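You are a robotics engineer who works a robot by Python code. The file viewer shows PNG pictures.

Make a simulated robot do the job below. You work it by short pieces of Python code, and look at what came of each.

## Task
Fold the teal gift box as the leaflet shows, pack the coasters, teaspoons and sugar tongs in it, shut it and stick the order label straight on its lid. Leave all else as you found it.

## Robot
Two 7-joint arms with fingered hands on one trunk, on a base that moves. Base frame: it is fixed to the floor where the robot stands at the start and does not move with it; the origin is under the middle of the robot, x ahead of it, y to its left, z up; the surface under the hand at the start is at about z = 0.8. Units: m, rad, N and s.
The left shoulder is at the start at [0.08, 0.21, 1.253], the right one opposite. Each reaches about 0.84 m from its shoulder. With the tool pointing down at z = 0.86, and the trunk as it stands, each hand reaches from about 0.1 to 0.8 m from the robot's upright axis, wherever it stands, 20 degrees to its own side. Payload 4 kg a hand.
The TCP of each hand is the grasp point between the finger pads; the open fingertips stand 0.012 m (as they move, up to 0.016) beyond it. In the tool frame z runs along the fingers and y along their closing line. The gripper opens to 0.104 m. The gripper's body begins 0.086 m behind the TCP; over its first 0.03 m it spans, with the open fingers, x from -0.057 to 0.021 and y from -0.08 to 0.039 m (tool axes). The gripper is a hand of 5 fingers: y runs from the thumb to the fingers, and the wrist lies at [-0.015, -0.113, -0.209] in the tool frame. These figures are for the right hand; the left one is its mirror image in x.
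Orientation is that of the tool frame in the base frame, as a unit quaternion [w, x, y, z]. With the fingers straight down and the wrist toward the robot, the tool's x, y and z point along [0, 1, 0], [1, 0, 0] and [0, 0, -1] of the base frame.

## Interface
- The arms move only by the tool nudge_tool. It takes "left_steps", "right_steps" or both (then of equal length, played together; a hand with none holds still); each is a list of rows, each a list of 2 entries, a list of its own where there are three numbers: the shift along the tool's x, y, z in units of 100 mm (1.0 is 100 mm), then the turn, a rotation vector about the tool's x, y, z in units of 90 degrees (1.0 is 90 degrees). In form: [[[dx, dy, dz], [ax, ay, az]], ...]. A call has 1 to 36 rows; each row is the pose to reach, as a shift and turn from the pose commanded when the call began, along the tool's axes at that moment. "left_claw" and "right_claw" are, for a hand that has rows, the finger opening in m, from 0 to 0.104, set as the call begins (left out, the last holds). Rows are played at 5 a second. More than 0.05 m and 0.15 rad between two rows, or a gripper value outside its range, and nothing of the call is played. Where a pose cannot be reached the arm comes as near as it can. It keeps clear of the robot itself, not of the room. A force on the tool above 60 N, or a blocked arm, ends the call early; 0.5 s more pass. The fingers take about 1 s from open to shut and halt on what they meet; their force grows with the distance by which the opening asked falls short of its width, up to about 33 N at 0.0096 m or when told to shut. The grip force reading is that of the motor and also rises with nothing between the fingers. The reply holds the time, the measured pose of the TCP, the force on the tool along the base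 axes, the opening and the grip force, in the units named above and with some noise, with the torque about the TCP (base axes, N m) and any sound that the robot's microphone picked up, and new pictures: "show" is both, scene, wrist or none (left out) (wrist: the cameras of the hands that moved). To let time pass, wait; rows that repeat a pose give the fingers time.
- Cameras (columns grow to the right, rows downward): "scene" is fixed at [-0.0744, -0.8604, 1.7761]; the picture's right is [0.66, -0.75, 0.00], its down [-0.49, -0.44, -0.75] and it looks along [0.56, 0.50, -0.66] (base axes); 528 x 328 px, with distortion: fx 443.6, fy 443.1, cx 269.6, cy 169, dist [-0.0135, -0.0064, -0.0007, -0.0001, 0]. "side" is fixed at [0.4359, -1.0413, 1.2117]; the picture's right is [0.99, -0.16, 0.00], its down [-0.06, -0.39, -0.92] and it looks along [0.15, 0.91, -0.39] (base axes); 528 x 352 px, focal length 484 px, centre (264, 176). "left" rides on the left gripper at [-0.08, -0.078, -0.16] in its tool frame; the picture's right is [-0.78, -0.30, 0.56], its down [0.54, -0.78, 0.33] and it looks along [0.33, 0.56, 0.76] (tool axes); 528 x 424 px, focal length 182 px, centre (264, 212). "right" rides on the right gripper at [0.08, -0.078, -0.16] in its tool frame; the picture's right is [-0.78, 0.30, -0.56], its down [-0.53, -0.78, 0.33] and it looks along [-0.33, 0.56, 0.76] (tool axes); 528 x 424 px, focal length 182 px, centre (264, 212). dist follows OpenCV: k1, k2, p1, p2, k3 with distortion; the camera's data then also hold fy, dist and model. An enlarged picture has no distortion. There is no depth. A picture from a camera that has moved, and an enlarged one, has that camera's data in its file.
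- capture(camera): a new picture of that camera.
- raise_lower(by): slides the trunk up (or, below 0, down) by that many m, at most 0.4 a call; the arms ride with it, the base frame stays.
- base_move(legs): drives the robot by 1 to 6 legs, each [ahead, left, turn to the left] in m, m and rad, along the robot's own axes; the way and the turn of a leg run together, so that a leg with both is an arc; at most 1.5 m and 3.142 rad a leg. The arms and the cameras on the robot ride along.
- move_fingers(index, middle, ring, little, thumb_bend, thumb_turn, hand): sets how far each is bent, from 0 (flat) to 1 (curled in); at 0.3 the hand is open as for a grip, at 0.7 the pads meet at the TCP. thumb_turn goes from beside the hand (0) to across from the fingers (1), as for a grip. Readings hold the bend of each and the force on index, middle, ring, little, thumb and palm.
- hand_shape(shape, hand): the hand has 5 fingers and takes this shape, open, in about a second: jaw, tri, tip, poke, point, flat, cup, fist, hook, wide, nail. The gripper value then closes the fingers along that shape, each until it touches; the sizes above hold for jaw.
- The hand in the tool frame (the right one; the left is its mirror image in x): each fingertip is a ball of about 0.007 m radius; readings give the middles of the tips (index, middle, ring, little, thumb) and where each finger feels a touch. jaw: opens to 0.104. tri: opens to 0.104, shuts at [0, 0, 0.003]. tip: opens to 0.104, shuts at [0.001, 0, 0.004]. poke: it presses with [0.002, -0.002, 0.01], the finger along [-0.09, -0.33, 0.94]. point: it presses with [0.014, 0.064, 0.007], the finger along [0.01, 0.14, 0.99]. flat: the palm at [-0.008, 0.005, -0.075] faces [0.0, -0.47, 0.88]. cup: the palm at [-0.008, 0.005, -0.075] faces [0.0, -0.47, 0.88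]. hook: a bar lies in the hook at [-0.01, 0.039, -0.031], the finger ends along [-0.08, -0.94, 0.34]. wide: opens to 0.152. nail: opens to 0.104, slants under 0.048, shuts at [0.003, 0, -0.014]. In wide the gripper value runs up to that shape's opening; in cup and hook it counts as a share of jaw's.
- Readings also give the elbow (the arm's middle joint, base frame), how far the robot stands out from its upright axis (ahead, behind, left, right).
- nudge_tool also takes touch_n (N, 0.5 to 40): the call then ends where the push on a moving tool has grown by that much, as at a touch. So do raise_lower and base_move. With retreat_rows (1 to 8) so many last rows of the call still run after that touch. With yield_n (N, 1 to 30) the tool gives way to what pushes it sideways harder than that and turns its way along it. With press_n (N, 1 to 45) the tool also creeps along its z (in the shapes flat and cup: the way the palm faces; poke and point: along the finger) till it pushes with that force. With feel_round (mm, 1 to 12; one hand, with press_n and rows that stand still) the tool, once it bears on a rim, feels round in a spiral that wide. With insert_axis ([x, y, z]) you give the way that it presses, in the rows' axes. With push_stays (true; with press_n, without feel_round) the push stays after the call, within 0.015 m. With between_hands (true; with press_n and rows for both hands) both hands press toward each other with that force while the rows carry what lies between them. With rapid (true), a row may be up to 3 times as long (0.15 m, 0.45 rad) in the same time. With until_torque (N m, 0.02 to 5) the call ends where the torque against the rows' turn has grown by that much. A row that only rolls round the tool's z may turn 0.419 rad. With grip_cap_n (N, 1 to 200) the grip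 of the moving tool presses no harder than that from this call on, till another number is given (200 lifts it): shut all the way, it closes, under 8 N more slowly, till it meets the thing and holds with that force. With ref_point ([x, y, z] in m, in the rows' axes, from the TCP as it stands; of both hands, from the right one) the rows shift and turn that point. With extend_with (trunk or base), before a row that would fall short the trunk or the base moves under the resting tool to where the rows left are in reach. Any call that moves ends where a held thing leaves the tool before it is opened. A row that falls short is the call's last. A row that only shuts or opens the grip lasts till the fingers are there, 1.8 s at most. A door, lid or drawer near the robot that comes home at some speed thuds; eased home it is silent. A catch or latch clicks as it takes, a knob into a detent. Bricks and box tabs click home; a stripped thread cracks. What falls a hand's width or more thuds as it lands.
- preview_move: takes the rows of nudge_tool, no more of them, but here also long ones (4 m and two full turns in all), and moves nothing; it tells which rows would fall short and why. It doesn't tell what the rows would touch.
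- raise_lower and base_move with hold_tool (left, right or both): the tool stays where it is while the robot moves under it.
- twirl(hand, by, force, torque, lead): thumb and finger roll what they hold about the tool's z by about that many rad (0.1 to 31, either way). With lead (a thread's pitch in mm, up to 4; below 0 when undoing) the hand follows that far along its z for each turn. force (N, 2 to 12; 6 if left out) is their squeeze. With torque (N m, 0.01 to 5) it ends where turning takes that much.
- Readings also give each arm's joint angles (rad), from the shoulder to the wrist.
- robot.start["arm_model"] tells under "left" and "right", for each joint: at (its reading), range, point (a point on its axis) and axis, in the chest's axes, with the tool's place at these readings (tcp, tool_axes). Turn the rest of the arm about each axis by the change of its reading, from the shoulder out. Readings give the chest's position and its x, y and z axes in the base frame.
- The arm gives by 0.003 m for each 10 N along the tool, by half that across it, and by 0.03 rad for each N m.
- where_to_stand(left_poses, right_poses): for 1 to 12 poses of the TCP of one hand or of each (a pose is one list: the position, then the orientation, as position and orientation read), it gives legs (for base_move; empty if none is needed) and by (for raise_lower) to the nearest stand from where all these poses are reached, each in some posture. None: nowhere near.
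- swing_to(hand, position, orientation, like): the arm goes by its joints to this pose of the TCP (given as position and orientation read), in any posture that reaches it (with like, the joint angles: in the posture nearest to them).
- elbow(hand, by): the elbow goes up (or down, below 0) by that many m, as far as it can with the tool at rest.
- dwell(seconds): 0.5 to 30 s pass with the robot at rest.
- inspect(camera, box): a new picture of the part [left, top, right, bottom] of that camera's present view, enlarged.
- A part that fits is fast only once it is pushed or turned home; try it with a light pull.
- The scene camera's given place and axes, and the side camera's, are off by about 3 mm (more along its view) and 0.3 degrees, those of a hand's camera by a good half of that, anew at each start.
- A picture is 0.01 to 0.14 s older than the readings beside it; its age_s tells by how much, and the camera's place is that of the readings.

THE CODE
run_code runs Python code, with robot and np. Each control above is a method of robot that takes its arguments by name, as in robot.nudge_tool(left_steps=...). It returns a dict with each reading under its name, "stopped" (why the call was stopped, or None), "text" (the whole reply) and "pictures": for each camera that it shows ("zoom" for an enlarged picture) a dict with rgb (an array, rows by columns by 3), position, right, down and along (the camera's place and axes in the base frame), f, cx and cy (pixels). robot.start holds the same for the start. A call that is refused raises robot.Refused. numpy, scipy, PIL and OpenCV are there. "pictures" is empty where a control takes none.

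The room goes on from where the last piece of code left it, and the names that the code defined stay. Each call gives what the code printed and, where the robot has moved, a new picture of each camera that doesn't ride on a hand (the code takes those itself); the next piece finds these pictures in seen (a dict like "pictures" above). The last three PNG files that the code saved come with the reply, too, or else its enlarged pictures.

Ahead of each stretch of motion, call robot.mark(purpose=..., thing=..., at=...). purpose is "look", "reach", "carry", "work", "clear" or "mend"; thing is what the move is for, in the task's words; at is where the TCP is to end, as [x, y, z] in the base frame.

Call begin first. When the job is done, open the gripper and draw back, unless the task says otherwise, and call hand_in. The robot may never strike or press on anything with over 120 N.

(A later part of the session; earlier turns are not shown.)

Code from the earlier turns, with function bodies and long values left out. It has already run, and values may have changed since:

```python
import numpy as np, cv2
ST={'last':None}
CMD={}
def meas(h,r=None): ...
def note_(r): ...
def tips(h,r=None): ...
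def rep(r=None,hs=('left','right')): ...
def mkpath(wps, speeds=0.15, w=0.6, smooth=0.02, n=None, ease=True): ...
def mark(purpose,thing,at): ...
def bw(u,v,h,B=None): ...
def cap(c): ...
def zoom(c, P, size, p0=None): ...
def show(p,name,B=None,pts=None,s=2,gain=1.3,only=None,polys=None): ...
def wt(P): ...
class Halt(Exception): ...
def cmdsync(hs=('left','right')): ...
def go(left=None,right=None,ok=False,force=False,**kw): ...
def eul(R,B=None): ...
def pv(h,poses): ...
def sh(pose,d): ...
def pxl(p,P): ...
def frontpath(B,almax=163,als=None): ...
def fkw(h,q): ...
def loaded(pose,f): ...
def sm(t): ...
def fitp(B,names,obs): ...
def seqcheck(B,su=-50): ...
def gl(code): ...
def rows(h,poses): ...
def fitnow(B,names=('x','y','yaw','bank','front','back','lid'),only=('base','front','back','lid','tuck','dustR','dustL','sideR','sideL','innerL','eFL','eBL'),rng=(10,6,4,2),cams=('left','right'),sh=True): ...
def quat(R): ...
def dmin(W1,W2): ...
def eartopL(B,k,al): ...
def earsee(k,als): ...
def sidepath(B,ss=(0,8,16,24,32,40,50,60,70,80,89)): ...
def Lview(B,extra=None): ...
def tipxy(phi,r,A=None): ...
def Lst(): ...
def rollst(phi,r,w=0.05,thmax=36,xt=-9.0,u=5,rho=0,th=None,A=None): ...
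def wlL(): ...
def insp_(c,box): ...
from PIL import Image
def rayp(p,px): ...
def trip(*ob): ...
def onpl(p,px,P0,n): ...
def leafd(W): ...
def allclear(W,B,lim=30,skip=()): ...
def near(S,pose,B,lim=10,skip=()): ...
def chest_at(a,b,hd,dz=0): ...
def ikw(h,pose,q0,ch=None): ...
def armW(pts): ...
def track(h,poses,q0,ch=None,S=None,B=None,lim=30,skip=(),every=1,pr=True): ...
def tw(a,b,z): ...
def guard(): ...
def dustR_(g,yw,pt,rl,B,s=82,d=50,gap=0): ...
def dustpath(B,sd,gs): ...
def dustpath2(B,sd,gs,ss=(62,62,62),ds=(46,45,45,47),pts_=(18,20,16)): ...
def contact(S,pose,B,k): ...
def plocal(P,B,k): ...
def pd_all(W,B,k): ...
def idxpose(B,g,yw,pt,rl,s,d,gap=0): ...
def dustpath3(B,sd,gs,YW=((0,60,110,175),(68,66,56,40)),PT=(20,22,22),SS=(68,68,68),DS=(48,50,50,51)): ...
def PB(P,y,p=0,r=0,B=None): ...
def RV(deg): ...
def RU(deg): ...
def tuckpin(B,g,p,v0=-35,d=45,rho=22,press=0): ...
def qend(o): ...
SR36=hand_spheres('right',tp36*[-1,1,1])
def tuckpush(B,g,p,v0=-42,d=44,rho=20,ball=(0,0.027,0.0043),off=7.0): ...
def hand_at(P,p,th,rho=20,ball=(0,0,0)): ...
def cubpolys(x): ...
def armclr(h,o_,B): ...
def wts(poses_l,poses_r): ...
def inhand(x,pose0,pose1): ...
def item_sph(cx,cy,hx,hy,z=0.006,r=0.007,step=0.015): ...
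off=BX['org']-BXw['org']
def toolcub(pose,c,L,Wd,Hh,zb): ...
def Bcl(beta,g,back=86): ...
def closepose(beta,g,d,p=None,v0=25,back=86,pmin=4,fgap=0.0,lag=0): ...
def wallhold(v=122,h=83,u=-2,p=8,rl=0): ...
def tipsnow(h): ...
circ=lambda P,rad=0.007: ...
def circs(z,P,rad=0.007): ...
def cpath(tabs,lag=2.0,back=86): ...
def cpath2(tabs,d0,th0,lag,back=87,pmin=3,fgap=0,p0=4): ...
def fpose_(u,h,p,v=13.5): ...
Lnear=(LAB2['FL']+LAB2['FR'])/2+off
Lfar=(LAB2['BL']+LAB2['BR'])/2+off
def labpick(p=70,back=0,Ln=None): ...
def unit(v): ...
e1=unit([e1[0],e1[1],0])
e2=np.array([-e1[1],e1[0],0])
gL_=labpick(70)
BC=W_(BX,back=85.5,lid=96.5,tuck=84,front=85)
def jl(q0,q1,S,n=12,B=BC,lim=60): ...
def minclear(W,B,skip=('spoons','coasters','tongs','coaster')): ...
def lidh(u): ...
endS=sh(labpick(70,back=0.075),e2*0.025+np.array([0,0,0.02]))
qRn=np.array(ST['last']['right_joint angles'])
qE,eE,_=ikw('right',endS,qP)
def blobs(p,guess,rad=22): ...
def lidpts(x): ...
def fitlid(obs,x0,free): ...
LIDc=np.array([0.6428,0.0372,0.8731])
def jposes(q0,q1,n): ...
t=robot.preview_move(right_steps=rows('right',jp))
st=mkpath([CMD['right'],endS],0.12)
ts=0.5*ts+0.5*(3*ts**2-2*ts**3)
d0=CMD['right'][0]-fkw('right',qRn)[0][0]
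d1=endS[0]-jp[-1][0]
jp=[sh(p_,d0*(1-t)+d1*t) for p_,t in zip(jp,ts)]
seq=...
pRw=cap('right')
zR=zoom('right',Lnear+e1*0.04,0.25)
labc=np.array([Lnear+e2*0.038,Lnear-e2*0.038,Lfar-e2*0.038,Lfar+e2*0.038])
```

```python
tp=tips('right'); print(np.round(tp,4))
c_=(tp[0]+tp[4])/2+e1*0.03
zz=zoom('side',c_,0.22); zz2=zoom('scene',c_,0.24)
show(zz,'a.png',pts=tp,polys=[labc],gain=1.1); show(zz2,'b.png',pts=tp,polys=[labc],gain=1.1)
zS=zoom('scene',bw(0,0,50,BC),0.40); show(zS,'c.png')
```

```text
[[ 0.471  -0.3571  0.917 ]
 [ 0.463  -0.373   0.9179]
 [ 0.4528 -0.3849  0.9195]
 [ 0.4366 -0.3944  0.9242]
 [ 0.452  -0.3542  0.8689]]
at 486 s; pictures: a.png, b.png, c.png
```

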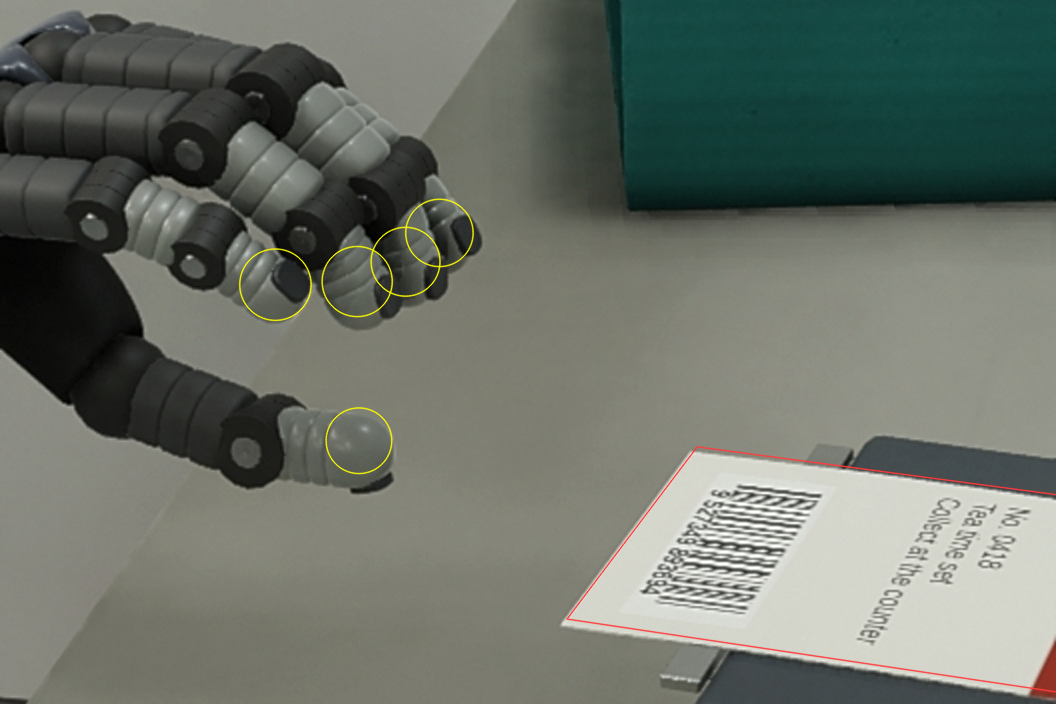

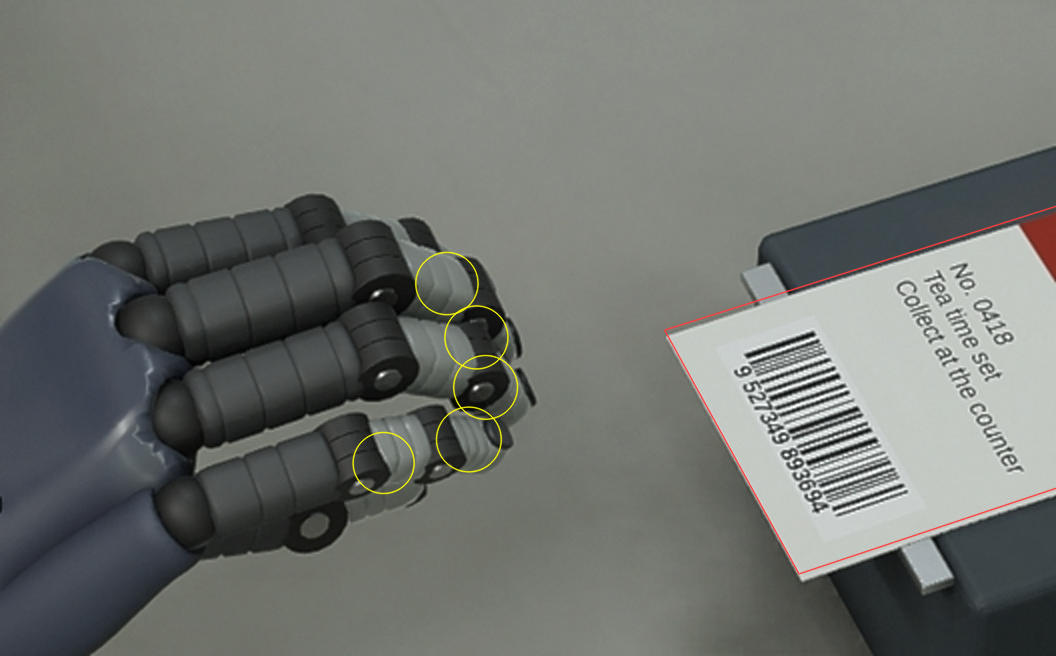

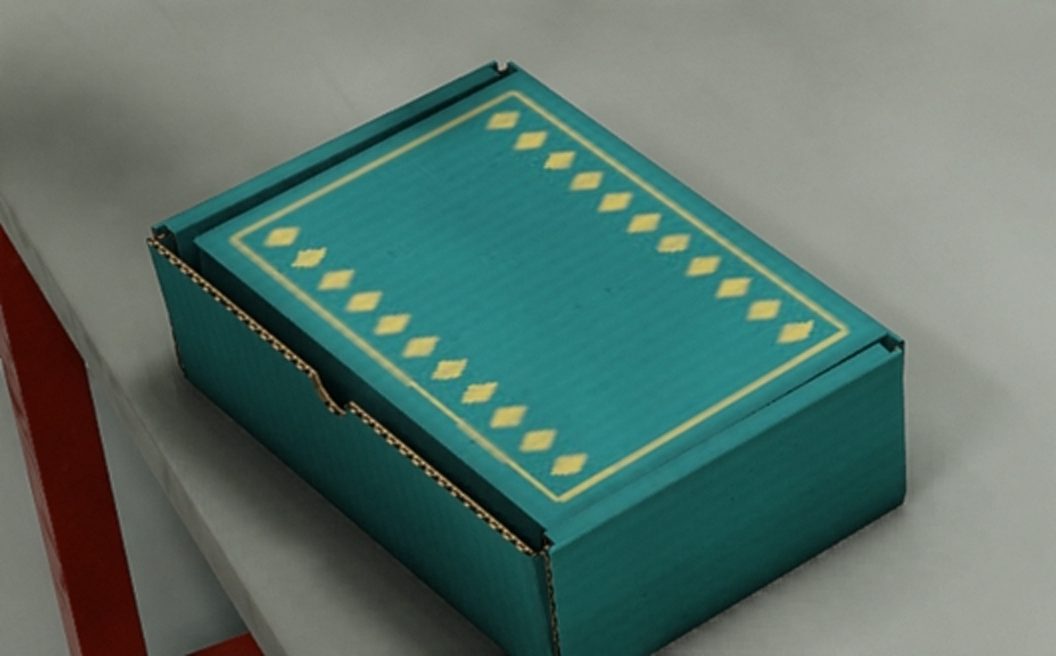

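```python
gL_=labpick(70,back=-0.001)
pth=mkpath([CMD['right'],sh(labpick(70,0.03),e2*0.004+np.array([0,0,0.004])),gL_],0.07)
qRn=np.array(ST['last']['right_joint angles'])
o=track('right',pth,qRn,S=SR36,B=BC,lim=40,skip=('spoons','tongs','coasters','label','holder'),every=2)
mark('reach','order label',gL_[0])
r=go(right=pth)
tp=tips('right')
zz=zoom('side',Lnear+e1*0.01,0.16); zR=zoom('right',Lnear+e1*0.02,0.16)
show(zz,'a.png',pts=tp,gain=1.1); show(zR,'b.png',gain=1.1); show(cap('side'),'c.png')
print('tips rel label (along,left,up) mm',np.round(np.c_[(tp-Lnear)@e1,(tp-Lnear)@e2,(tp-Lnear)[:,2]]*1000,1))
```

```text
[ 0.547 -0.196  0.895] [ 0.32 -0.29  0.1   1.42 -0.15  0.75  0.17]  
[ 0.553 -0.2    0.893] [ 0.31 -0.26  0.11  1.39 -0.16  0.75  0.19]  
[ 0.57  -0.211  0.887] [ 0.3  -0.19  0.15  1.32 -0.2   0.75  0.22]  
[ 0.591 -0.222  0.88 ] [ 0.3  -0.11  0.19  1.24 -0.25  0.76  0.26]  table:36(wrist)
[ 0.61  -0.229  0.877] [ 0.3  -0.04  0.2   1.16 -0.29  0.77  0.28]  table:22(wrist)
[ 0.617 -0.231  0.876] [ 0.3  -0.01  0.21  1.14 -0.3   0.77  0.28]  table:18(wrist)
[ 0.618 -0.231  0.876] [ 0.3  -0.01  0.21  1.13 -0.3   0.77  0.28]  table:18(wrist)
right rows 12 err mm [ 0.8  0.5 -0.3] deg [0.1 0.1 0.1]
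t 488.7 stopped None
  right p [ 0.5146 -0.4136  0.8753] F [-0.1, 0.0, 0.3] w 0.037 ff [0.1, 0.0, 0.0, 0.1, 0.0, 0.0] q [ 0.3  -0.02  0.22  1.14 -0.3   0.77  0.29]
  > right joints allow a turn about the tool's z of: [2.618, -2.793]
tips rel label (along,left,up) mm [[ 21.7  10.8  23.1]
 [ 21.9  -7.   24.1]
 [ 18.1 -22.2  25.7]
 [  8.1 -38.   30.5]
 [  3.5   4.7 -25. ]]
at 489 s; pictures: scene, side, a.png, b.png, c.png
```

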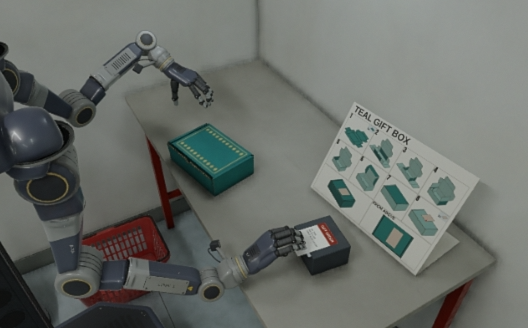

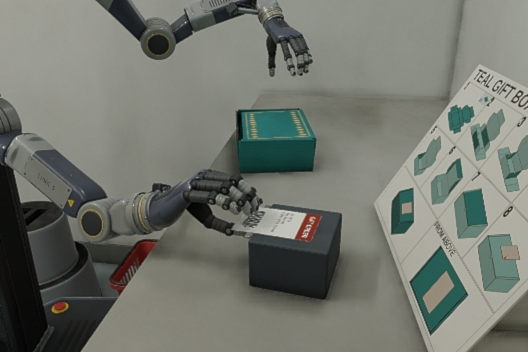

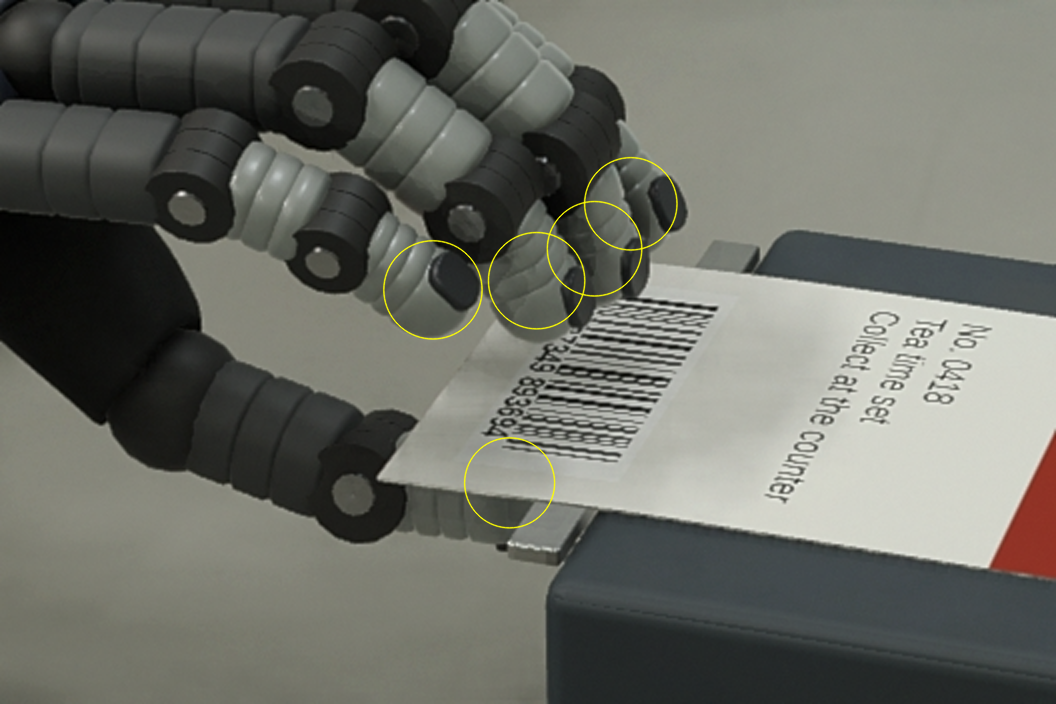

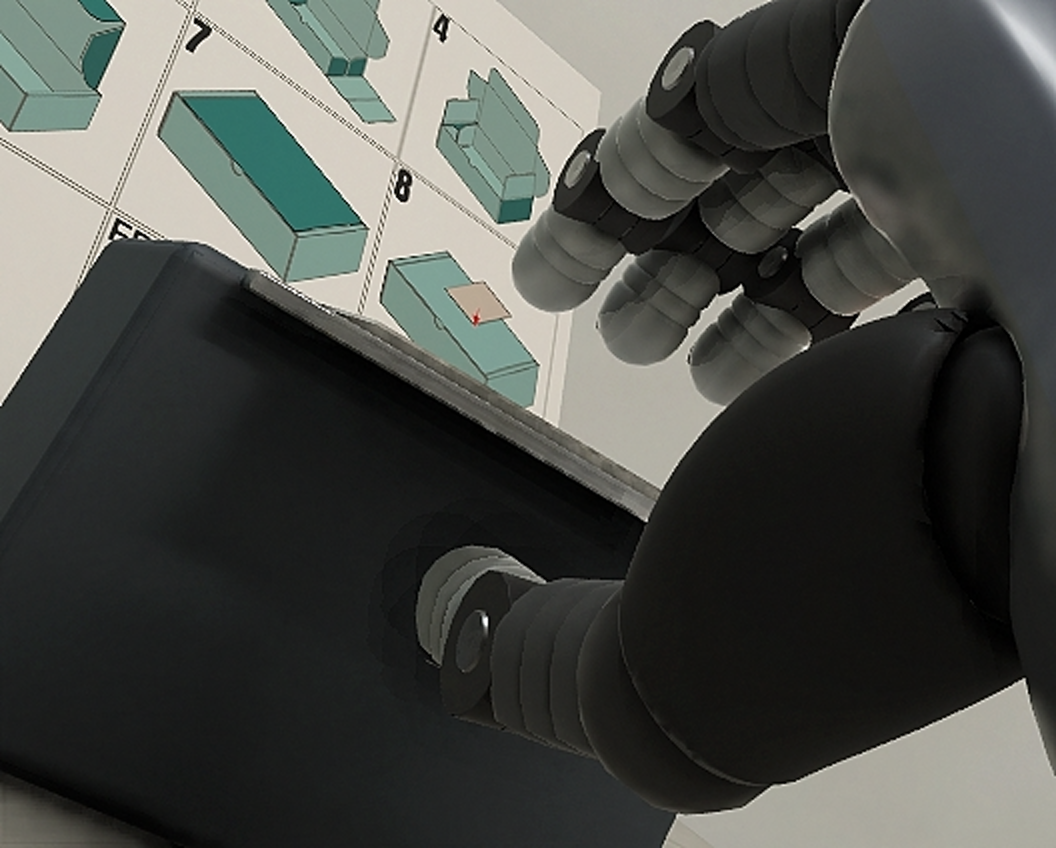

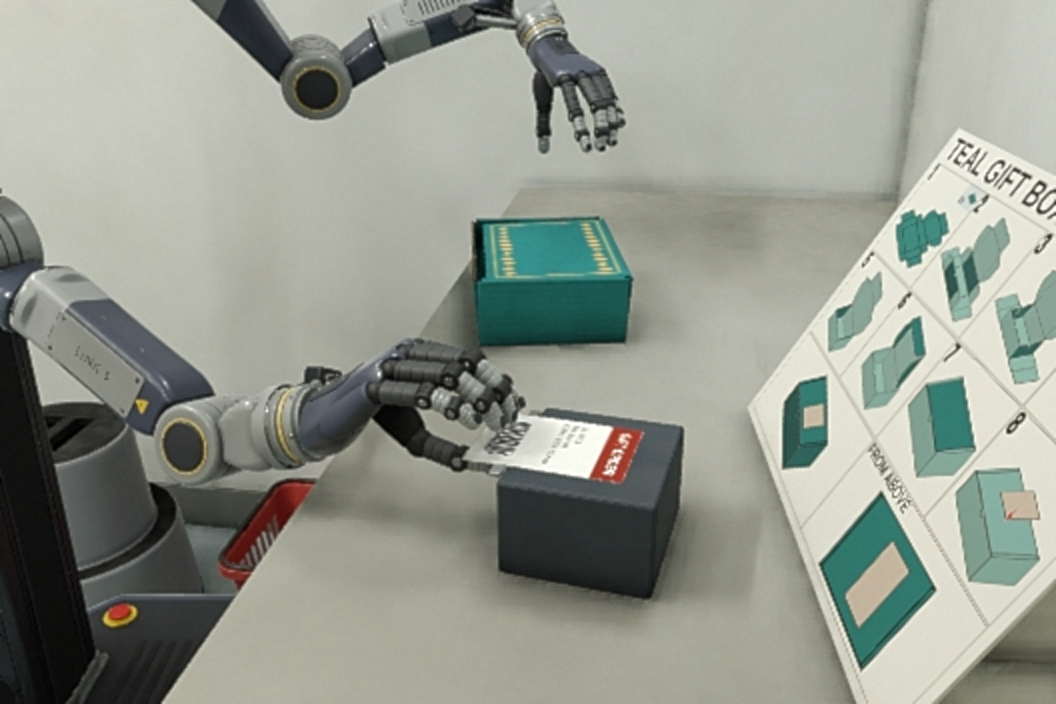

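```python
mark('reach','order label',gL_[0])
r=go(right=[CMD['right']]*7,right_claw=0.0,grip_cap_n=9)
print(r['right_fingertips'],r['right_grip_force'],r['right_moment'])
tp=tips('right')
zz=zoom('side',Lnear+e1*0.04,0.2); zR=zoom('right',Lnear+e1*0.02,0.16); zs=zoom('scene',Lnear+e1*0.04,0.24)
show(zz,'a.png',gain=1.1,polys=[labc-off]); show(zR,'b.png',gain=1.1); show(zs,'c.png',gain=1.1,polys=[labc-off])
print('tips rel label (along,left,up) mm',np.round(np.c_[(tp-Lnear)@e1,(tp-Lnear)@e2,(tp-Lnear)[:,2]]*1000,1))
```

```text
right rows 7 err mm [0.1 0.8 1.6] deg [-0.  -0.1  0.1]
t 491.5 stopped None
  right p [ 0.5139 -0.4133  0.8772] F [0.1, 0.5, 3.1] w 0.0 ff [9.0, 0.9, 1.2, 0.0, 7.6, 0.0] q [ 0.3  -0.02  0.22  1.15 -0.3   0.77  0.29]
  > right joints allow a turn about the tool's z of: [2.618, -2.793]
[[0.0068, 0.0038, 0.0038], [-0.0094, 0.0053, 0.0029], [-0.0279, 0.0034, 0.0], [-0.0423, 0.0029, -0.0113], [0.0008, -0.0075, 0.0033]] 9.1 [-0.03, -0.09, -0.02]
tips rel label (along,left,up) mm [[ 13.3  11.6   5.1]
 [ 13.   -4.6   6.8]
 [  9.6 -23.1   6. ]
 [ -1.2 -37.6   9.3]
 [  9.    5.6  -5.4]]
at 492 s; pictures: scene, side, a.png, b.png, c.png
```

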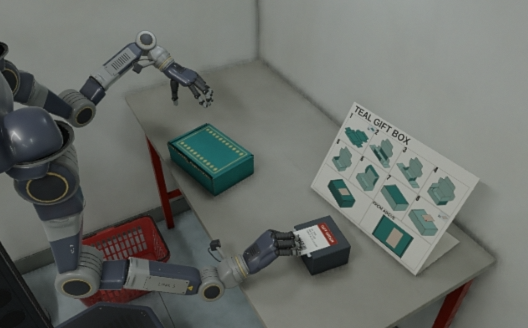

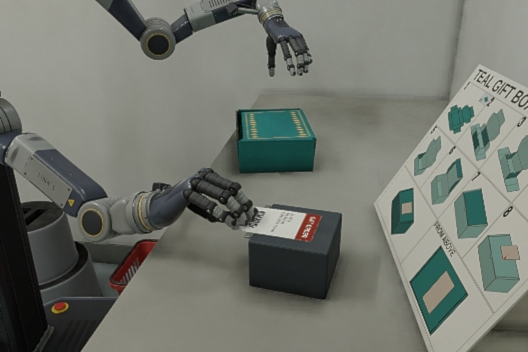

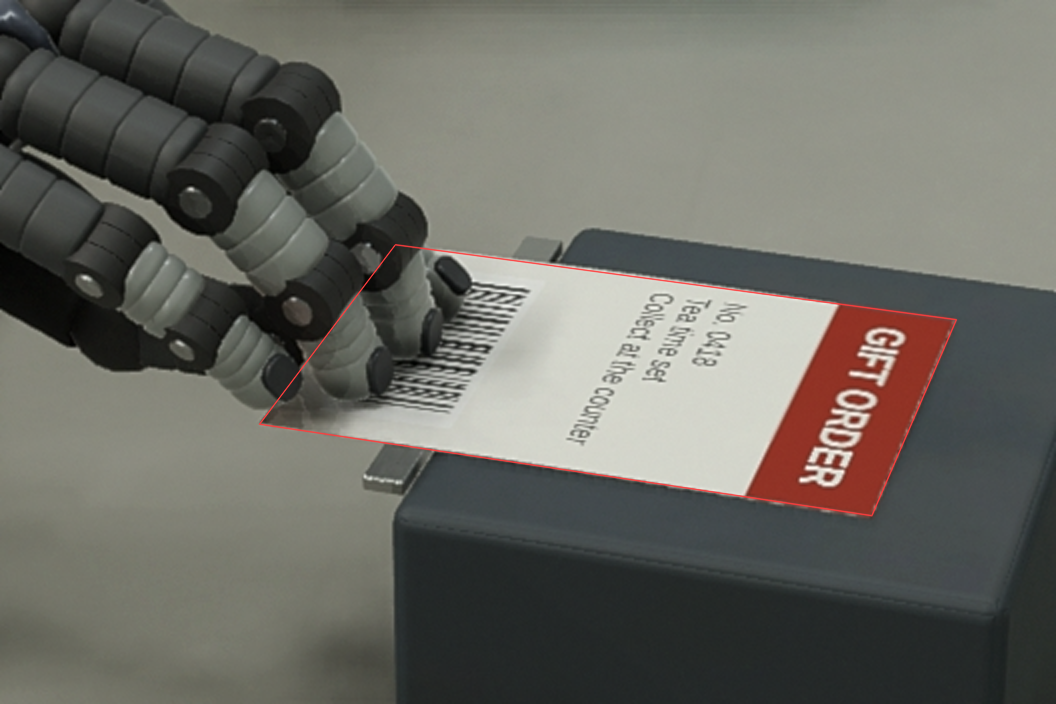

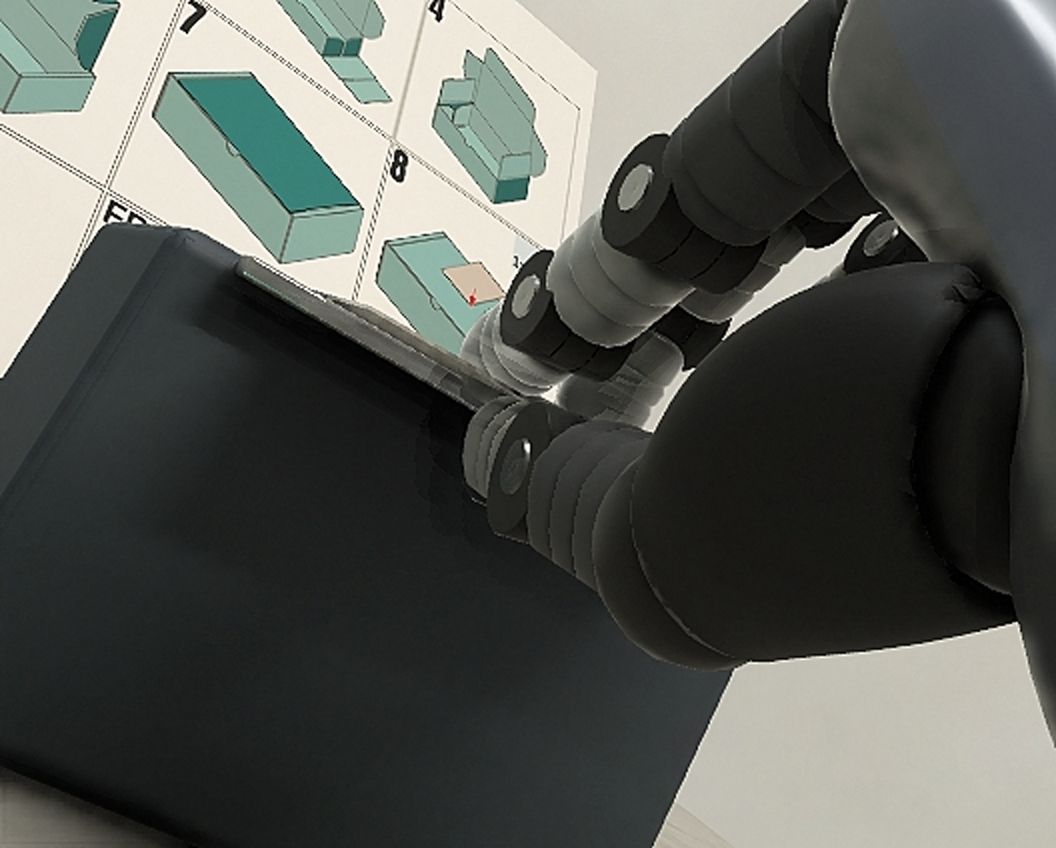

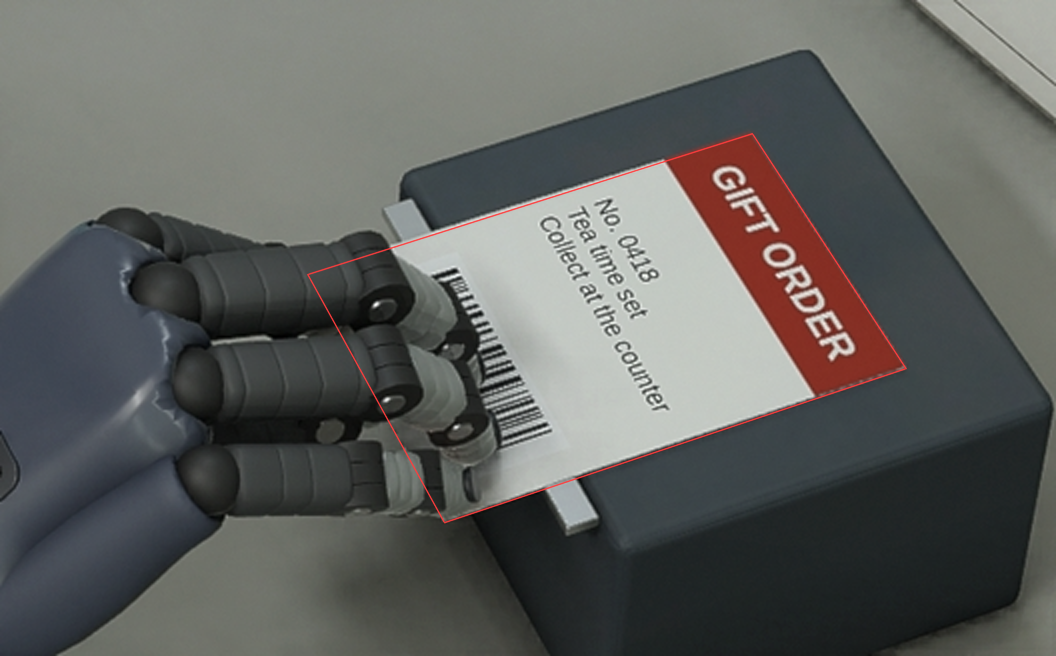

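```python
p0=CMD['right']
pth=mkpath([p0,sh(p0,-e1*0.014+np.array([0,0,0.012])),sh(p0,-e1*0.028+e2*0.003+np.array([0,0,0.045]))],0.03,ease=False)
mark('work','order label',pth[-1][0])
try:
    r=go(right=pth,touch_n=9)
except Halt as e:
    print('HALT',e); cmdsync()
r=ST['last']; print(r['text'][:200]); print(r['right_fingertips'],r['right_grip_force'],r['right_moment'])
m=meas('right'); c_=m[0]+e1*0.045+np.array([0,0,-0.015])
zz=zoom('side',c_,0.24); zR=zoom('right',c_,0.25); zs=zoom('scene',c_,0.28)
show(zz,'a.png',gain=1.1); show(zR,'b.png',gain=1.1); show(zs,'c.png',gain=1.1)
```

```text
right rows 10 err mm [ 21.7 -14.  -39. ] deg [-0.   0.  -0.2]
t 492.7 stopped stopped in row 2 (right hand): the force on the tool changed by as much as was asked; the commanded pose now lies on the row's line, as far along as the tool got
  right p [ 0.5118 -0.4128  0.8816] F [-0.7, 1.7, 0.7] w 0.0 ff [6.3, 0.8, 2.0, 0.0, 8.7, 0.1] q [ 0.3  -0.03  0.22  1.18 -0.3   0.75  0.3 ]
  > right joints allow a turn about the tool's z of: [2.618, -2.793]
  > stopped in row 2 (right hand): the force on the tool changed by as much as was asked; the commanded pose now lies on the row's line, as far along as the tool got
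time: 492.7
left_position: [0.6866, 0.1733, 0.9643]
left_orientation: [0.103, 0.982, 0.16, 0.016]
left_ft_force: [-0.6, 0.1, 0.5]
left_moment: [0.0, -0.02, 0.01]
left_grip_width: 0.1065
left_grip_forc
[[0.0061, 0.0027, 0.0043], [-0.0094, 0.0053, 0.0029], [-0.0269, 0.0028, 0.0005], [-0.0423, 0.0029, -0.0113], [-0.0004, -0.0088, 0.0033]] 9.3 [-0.05, 0.03, -0.01]
at 493 s; pictures: scene, side, a.png, b.png, c.png
```

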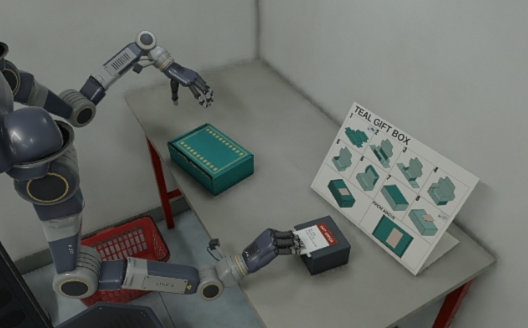

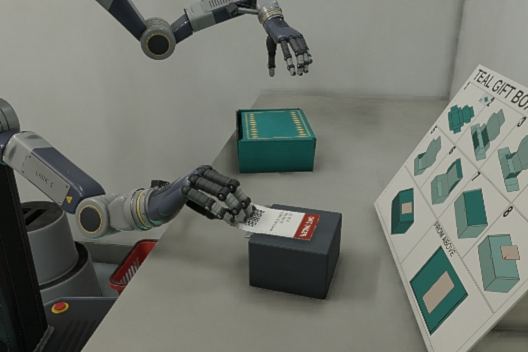

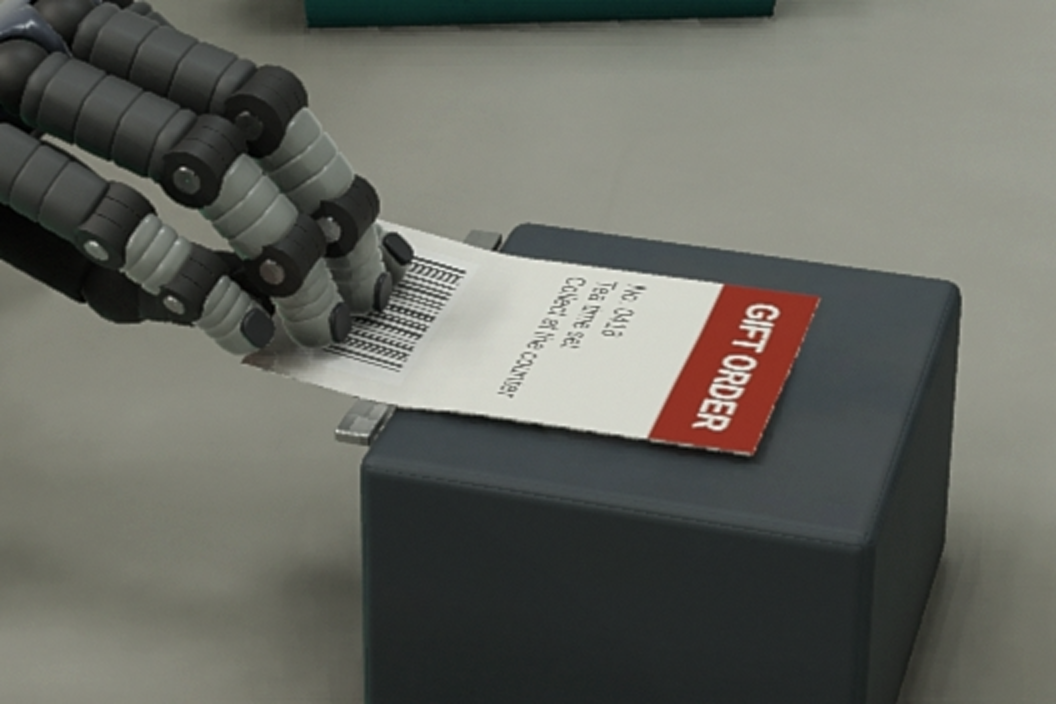

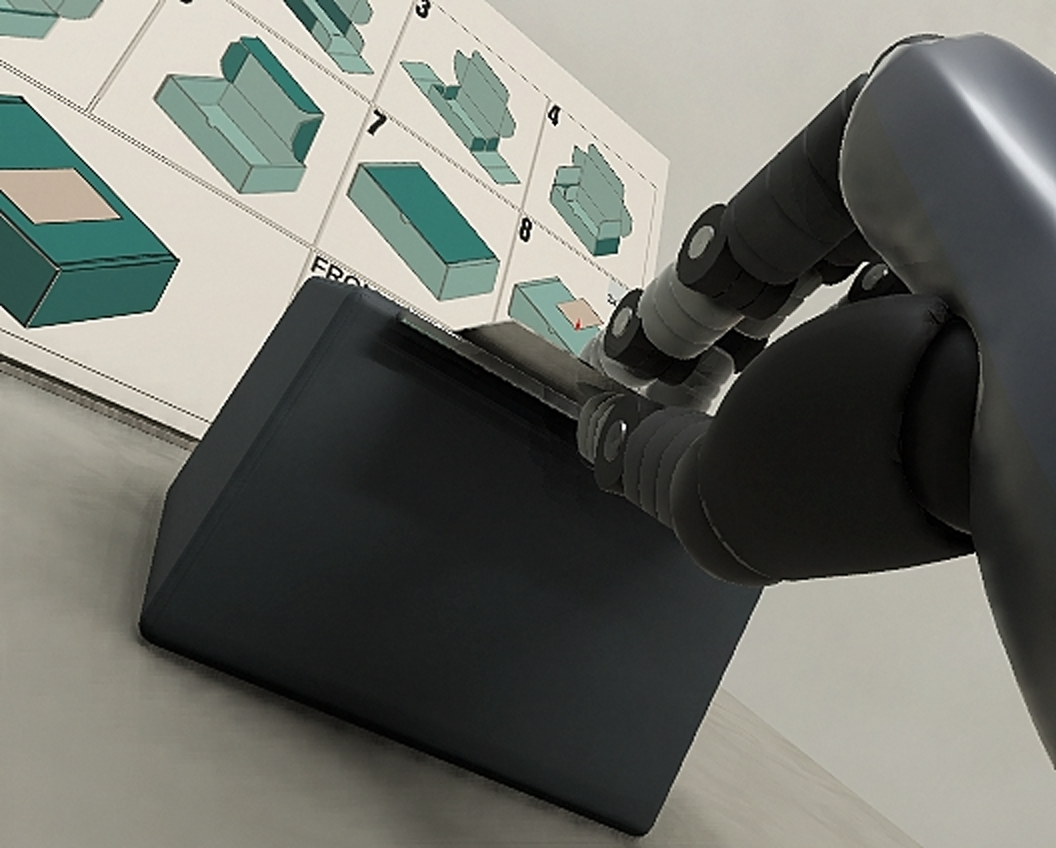

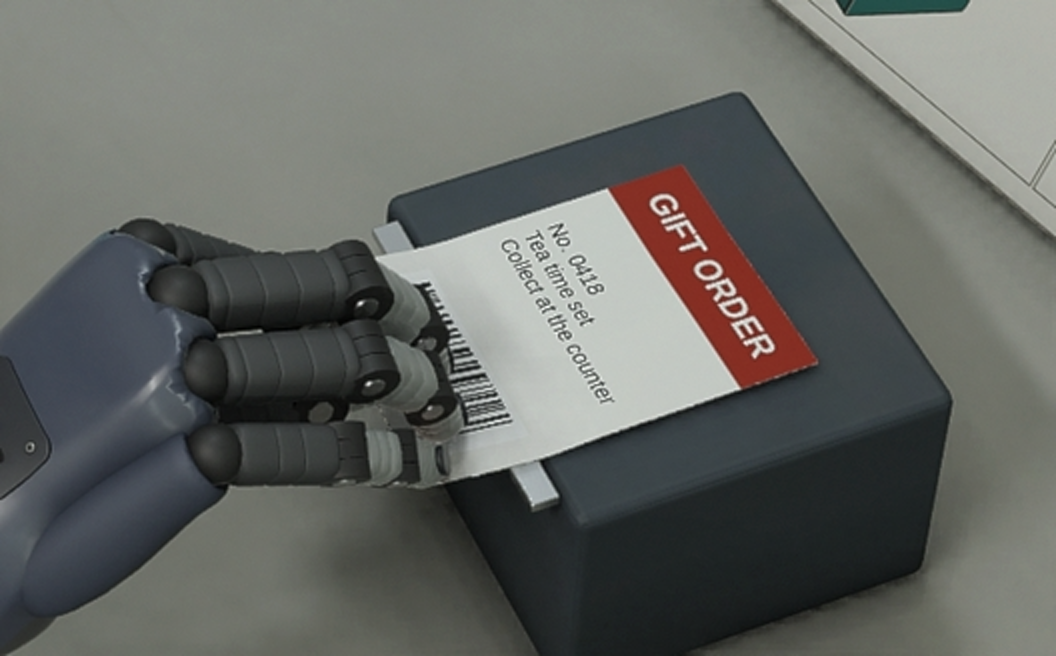

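```python
def rel(P): P=np.atleast_2d(P)+off; return np.round(np.c_[(P-Lnear)@e1,(P-Lnear)@e2,(P-Lnear)[:,2]]*1000,1)
for nm,a,b in [('BL',(821,296),(684,165)),('BR',(753,454),(818,364)),('rL',(723,285),(609,188)),('rR',(650,438),(740,388))]:
    print(nm,rel(trip((zz,a),(zs,b))))
for nm,a in [('FR',(241,360)),('k1',(330,392)),('k2',(400,405)),('k3',(500,419))]:
    print(nm,rel(onpl(zz,a,Lnear-off-e2*0.038,e2)))
print(rel(tips('right')-off))
z2=zoom('side',Lnear+e1*0.05,0.15); show(z2,'a.png',gain=1.1)
```

```text
BL [[111.7  38.2   1.3]]
BR [[112.3 -37.4   2.4]]
rL [[88.9 38.3  0.9]]
rR [[ 89.9 -36.6   1.9]]
FR [[ -1.6 -38.    6.3]]
k1 [[ 18.9 -38.    1.8]]
k2 [[ 34.9 -38.    1.2]]
k3 [[ 57.3 -38.    1.7]]
[[ 11.3  10.3   8.2]
 [ 10.8  -5.1  11.2]
 [  7.7 -22.6   9.7]
 [ -3.4 -38.   13.8]
 [  6.4   3.9  -2.2]]
at 493 s; pictures: a.png
```

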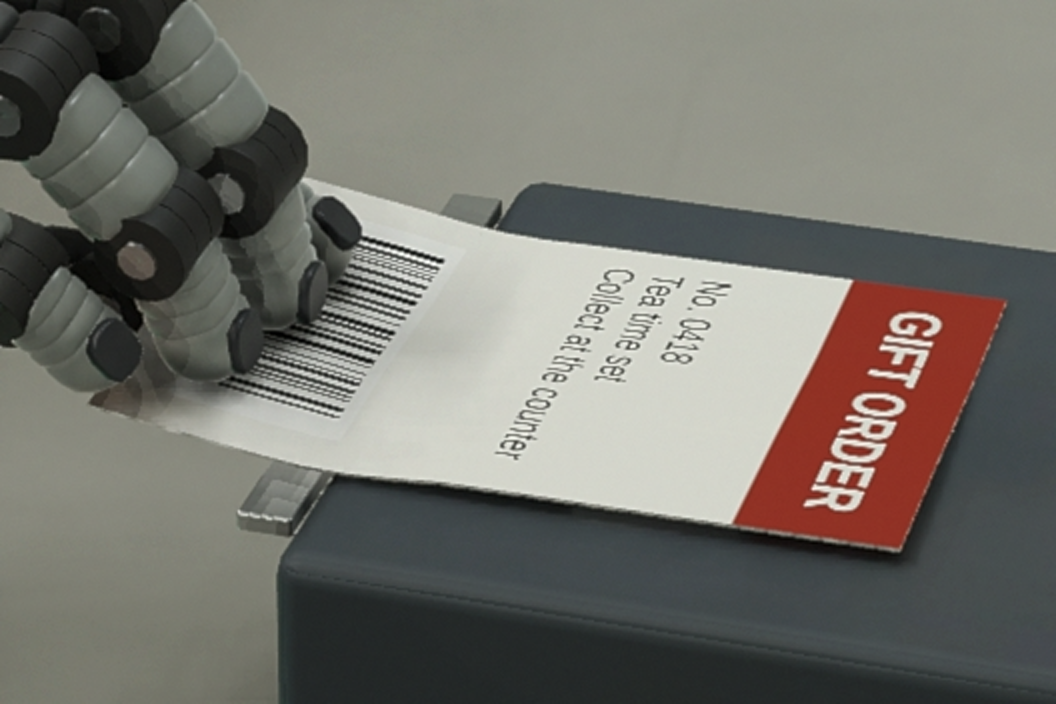

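```python
p0=CMD['right']
up1=sh(p0,-e1*0.022+e2*0.008+np.array([0,0,0.05]))
pth=mkpath([p0,up1],0.04,ease=False)
mark('carry','order label',LIDc+np.array([-0.05,-0.015,0.025]))
try:
    r=go(right=pth,touch_n=9)
except Halt as e:
    print('HALT',e); cmdsync()
r=ST['last']; print(r['right_fingertips'],r['right_grip_force'],r['right_moment'])
m=meas('right'); c_=m[0]+e1*0.045+np.array([0,0,-0.015])
zz=zoom('side',c_,0.24); zR=zoom('right',c_,0.25); zs=zoom('scene',c_,0.28)
show(zz,'a.png',gain=1.1); show(zR,'b.png',gain=1.1); show(zs,'c.png',gain=1.1)
```

```text
right rows 7 err mm [-0.8  0.5 -1. ] deg [0.1 0.2 0. ]
t 495.2 stopped None
  right p [ 0.496  -0.3957  0.9307] F [0.5, 0.5, -0.5] w 0.0 ff [5.6, 1.5, 0.2, 0.0, 7.9, 0.0] q [ 0.28 -0.16  0.19  1.45 -0.28  0.6   0.31]
  > right joints allow a turn about the tool's z of: [2.618, -2.793]
[[0.0061, 0.0027, 0.0043], [-0.0094, 0.0066, 0.0036], [-0.0272, 0.0012, -0.0002], [-0.0423, 0.0029, -0.0113], [0.0, -0.0063, 0.0031]] 8.9 [0.0, 0.0, 0.04]
at 495 s; pictures: scene, side, a.png, b.png, c.png
```

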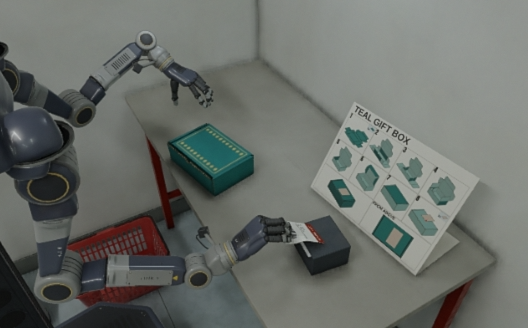

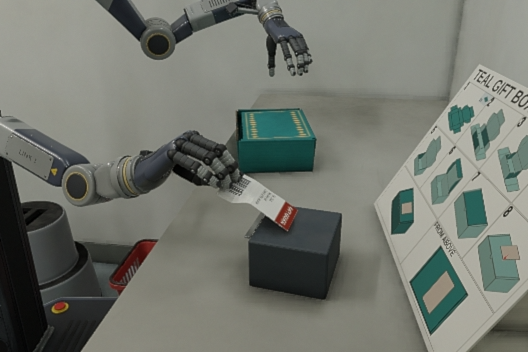

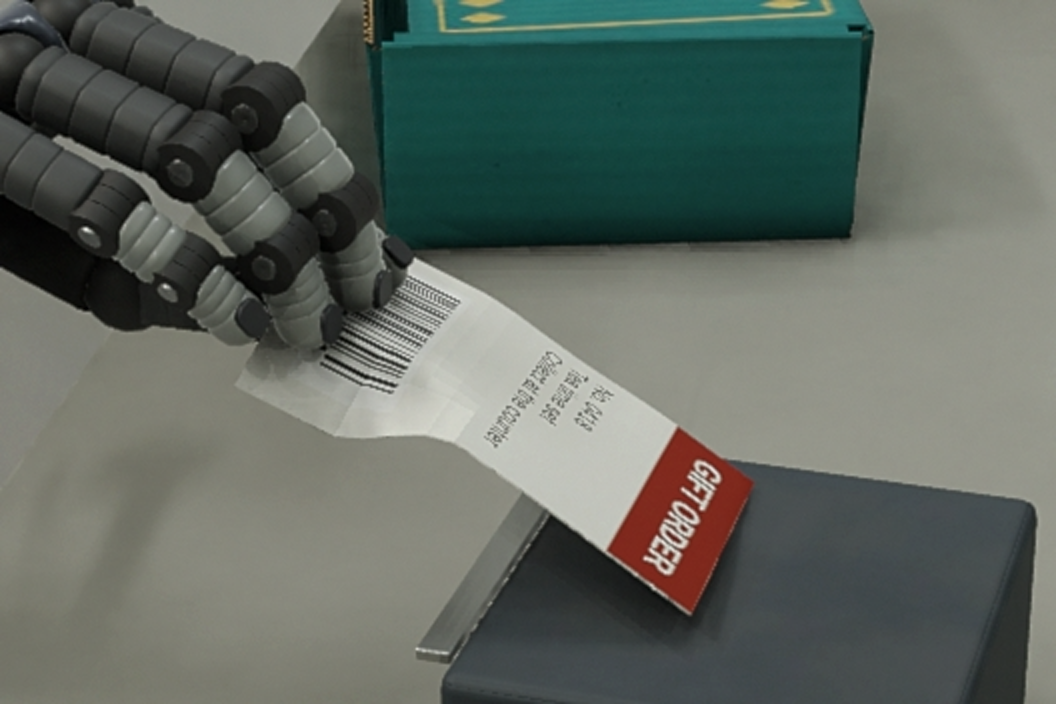

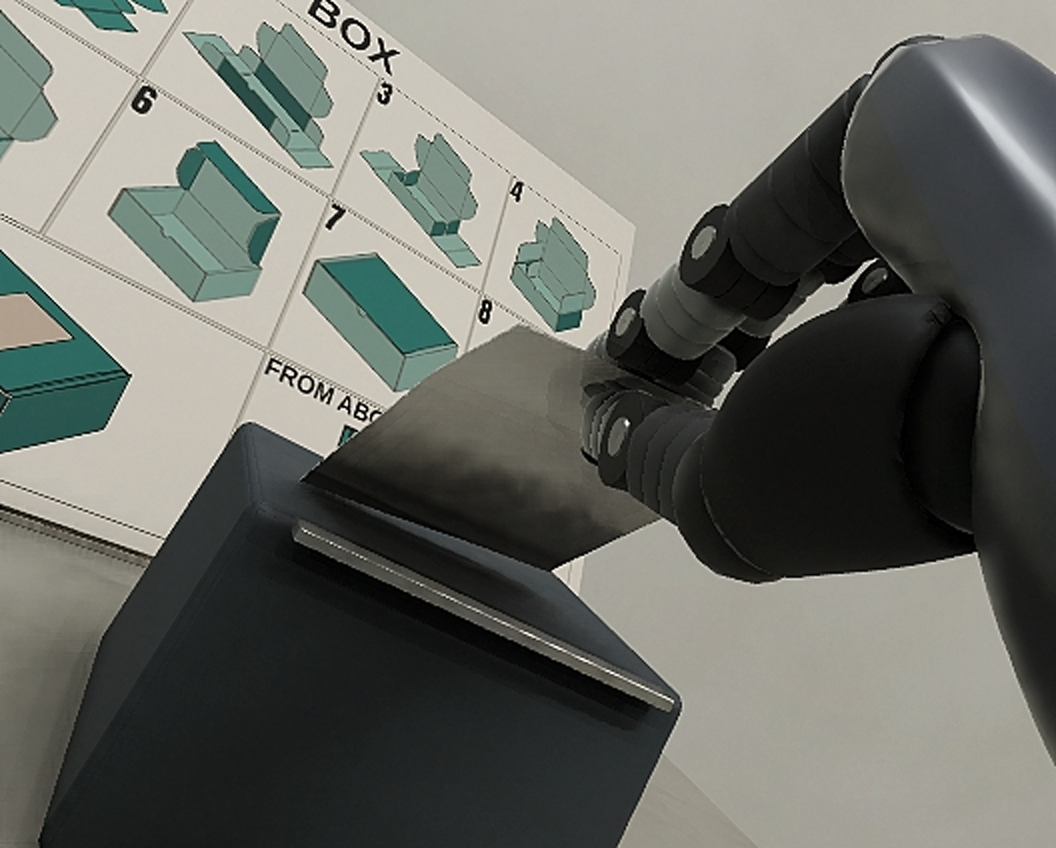

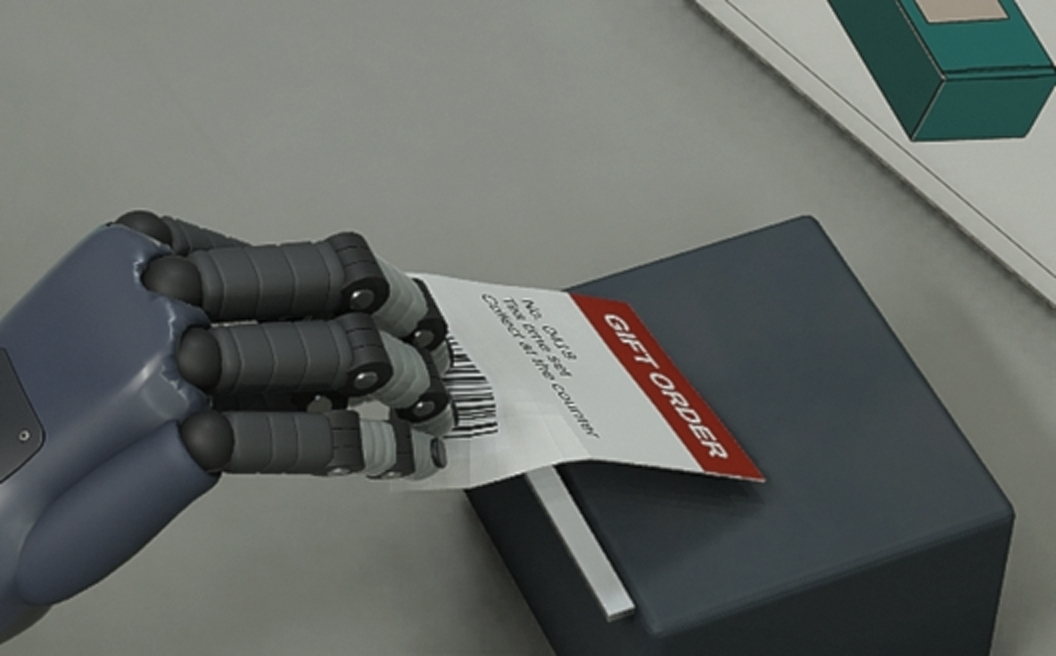

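```python
m=meas('right')
def intool(P,m=None):
    m=m or meas('right'); return np.round((np.atleast_2d(P)-m[0])@m[1]*1000,1)
Q={}
for nm,a,b,c in [('BL',(755,483),(628,302),(300,482)),('BR',(693,615),(767,482),(550,570)),('rL',(679,427),(570,293),None),('rR',(608,549),(703,472),None),('FR',(235,385),(385,488),None),('kR',(336,436),(465,489),None)]:
    P=trip((zz,a),(zs,b)); Q[nm]=P+off
    print(nm,rel(P),'tool',intool(P+off), '' if c is None else np.round(pxl(zR,P+off)-c,1))
print(rel(tips('right')-off))
ims=[]
for i in range(4):
    z_=zoom('side',c_,0.17); ims.append(np.asarray(z_['rgb']))
Image.fromarray(np.vstack([np.hstack(ims[:2]),np.hstack(ims[2:])])).save('a.png')
```

```text
BL [[75.9 46.5  0.4]] tool [[ 34.1 -20.9 105. ]] [[-9.4 -2.1]]
BR [[ 80.4 -29.6   6.5]] tool [[-41.9 -13.6 107.1]] [[-10.8   2.4]]
rL [[57.1 46.  12.7]] tool [[ 33.6 -15.9  83.1]] 
rR [[ 60.8 -28.7  18.8]] tool [[-41.1  -8.8  84.6]] 
FR [[-27.9 -20.2  42. ]] tool [[-32.7 -17.6  -6.7]] 
kR [[ -4.8 -20.2  32.1]] tool [[-32.6 -19.   18.4]] 
[[-10.5  18.5  57.3]
 [ -9.8   3.   61.2]
 [-15.3 -14.8  57.5]
 [-25.1 -29.9  62.9]
 [-14.7  12.4  49.3]]
at 495 s; pictures: a.png
```

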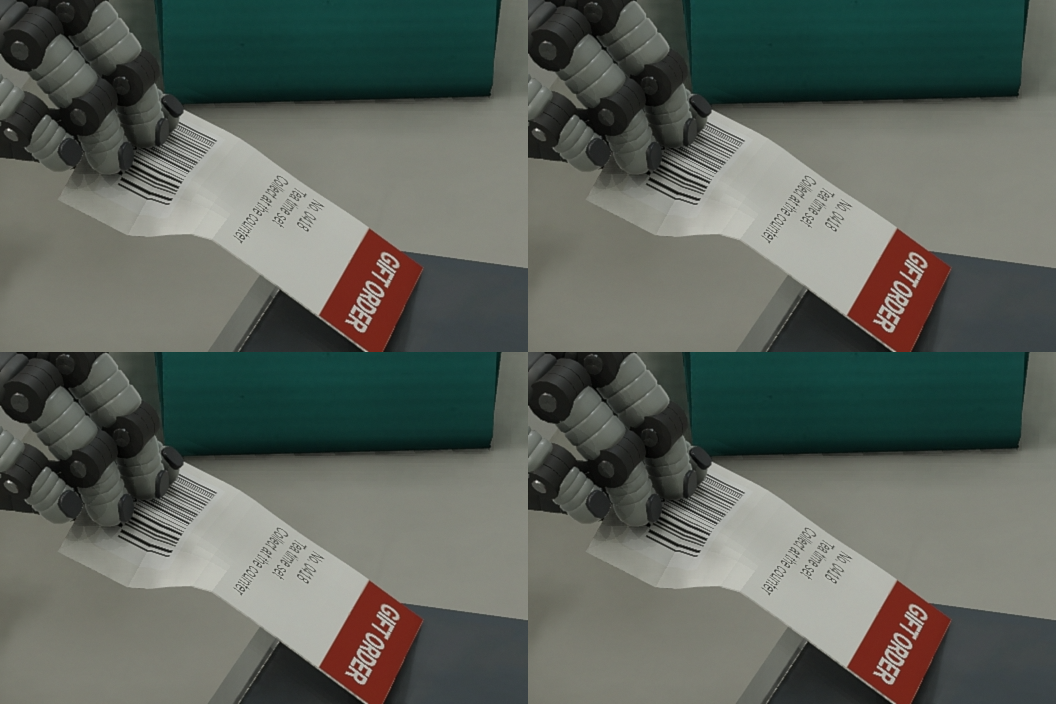

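```python
print(ST['last']['right_bend'])
r=note_(robot.move_fingers(hand='right',ring=0.54,little=0.54)); rep(hs=('right',))
print(r['right_fingertips'],r['right_bend'],r['right_grip_force'])
zz=zoom('side',c_,0.24); zR=zoom('right',c_,0.25); zs=zoom('scene',c_,0.28)
show(zz,'a.png',gain=1.1); show(zR,'b.png',gain=1.1); show(zs,'c.png',gain=1.1)
```

```text
[0.69, 0.7, 0.72, 0.72, 0.7, 1.0]
t 496.1 stopped None
  right p [ 0.4961 -0.3959  0.9306] F [-0.3, -0.6, -0.6] w 0.0 ff [5.3, 1.8, 0.0, 0.0, 7.6, 0.0] q [ 0.28 -0.15  0.19  1.45 -0.28  0.6   0.31]
[[0.0061, 0.0027, 0.0043], [-0.0127, 0.0052, 0.0028], [-0.0259, 0.0067, -0.0011], [-0.0419, 0.0074, -0.0119], [0.0013, -0.0067, 0.0025]] [0.69, 0.7, 0.7, 0.71, 0.7, 1.0] 7.6
at 496 s; pictures: scene, side, a.png, b.png, c.png
```

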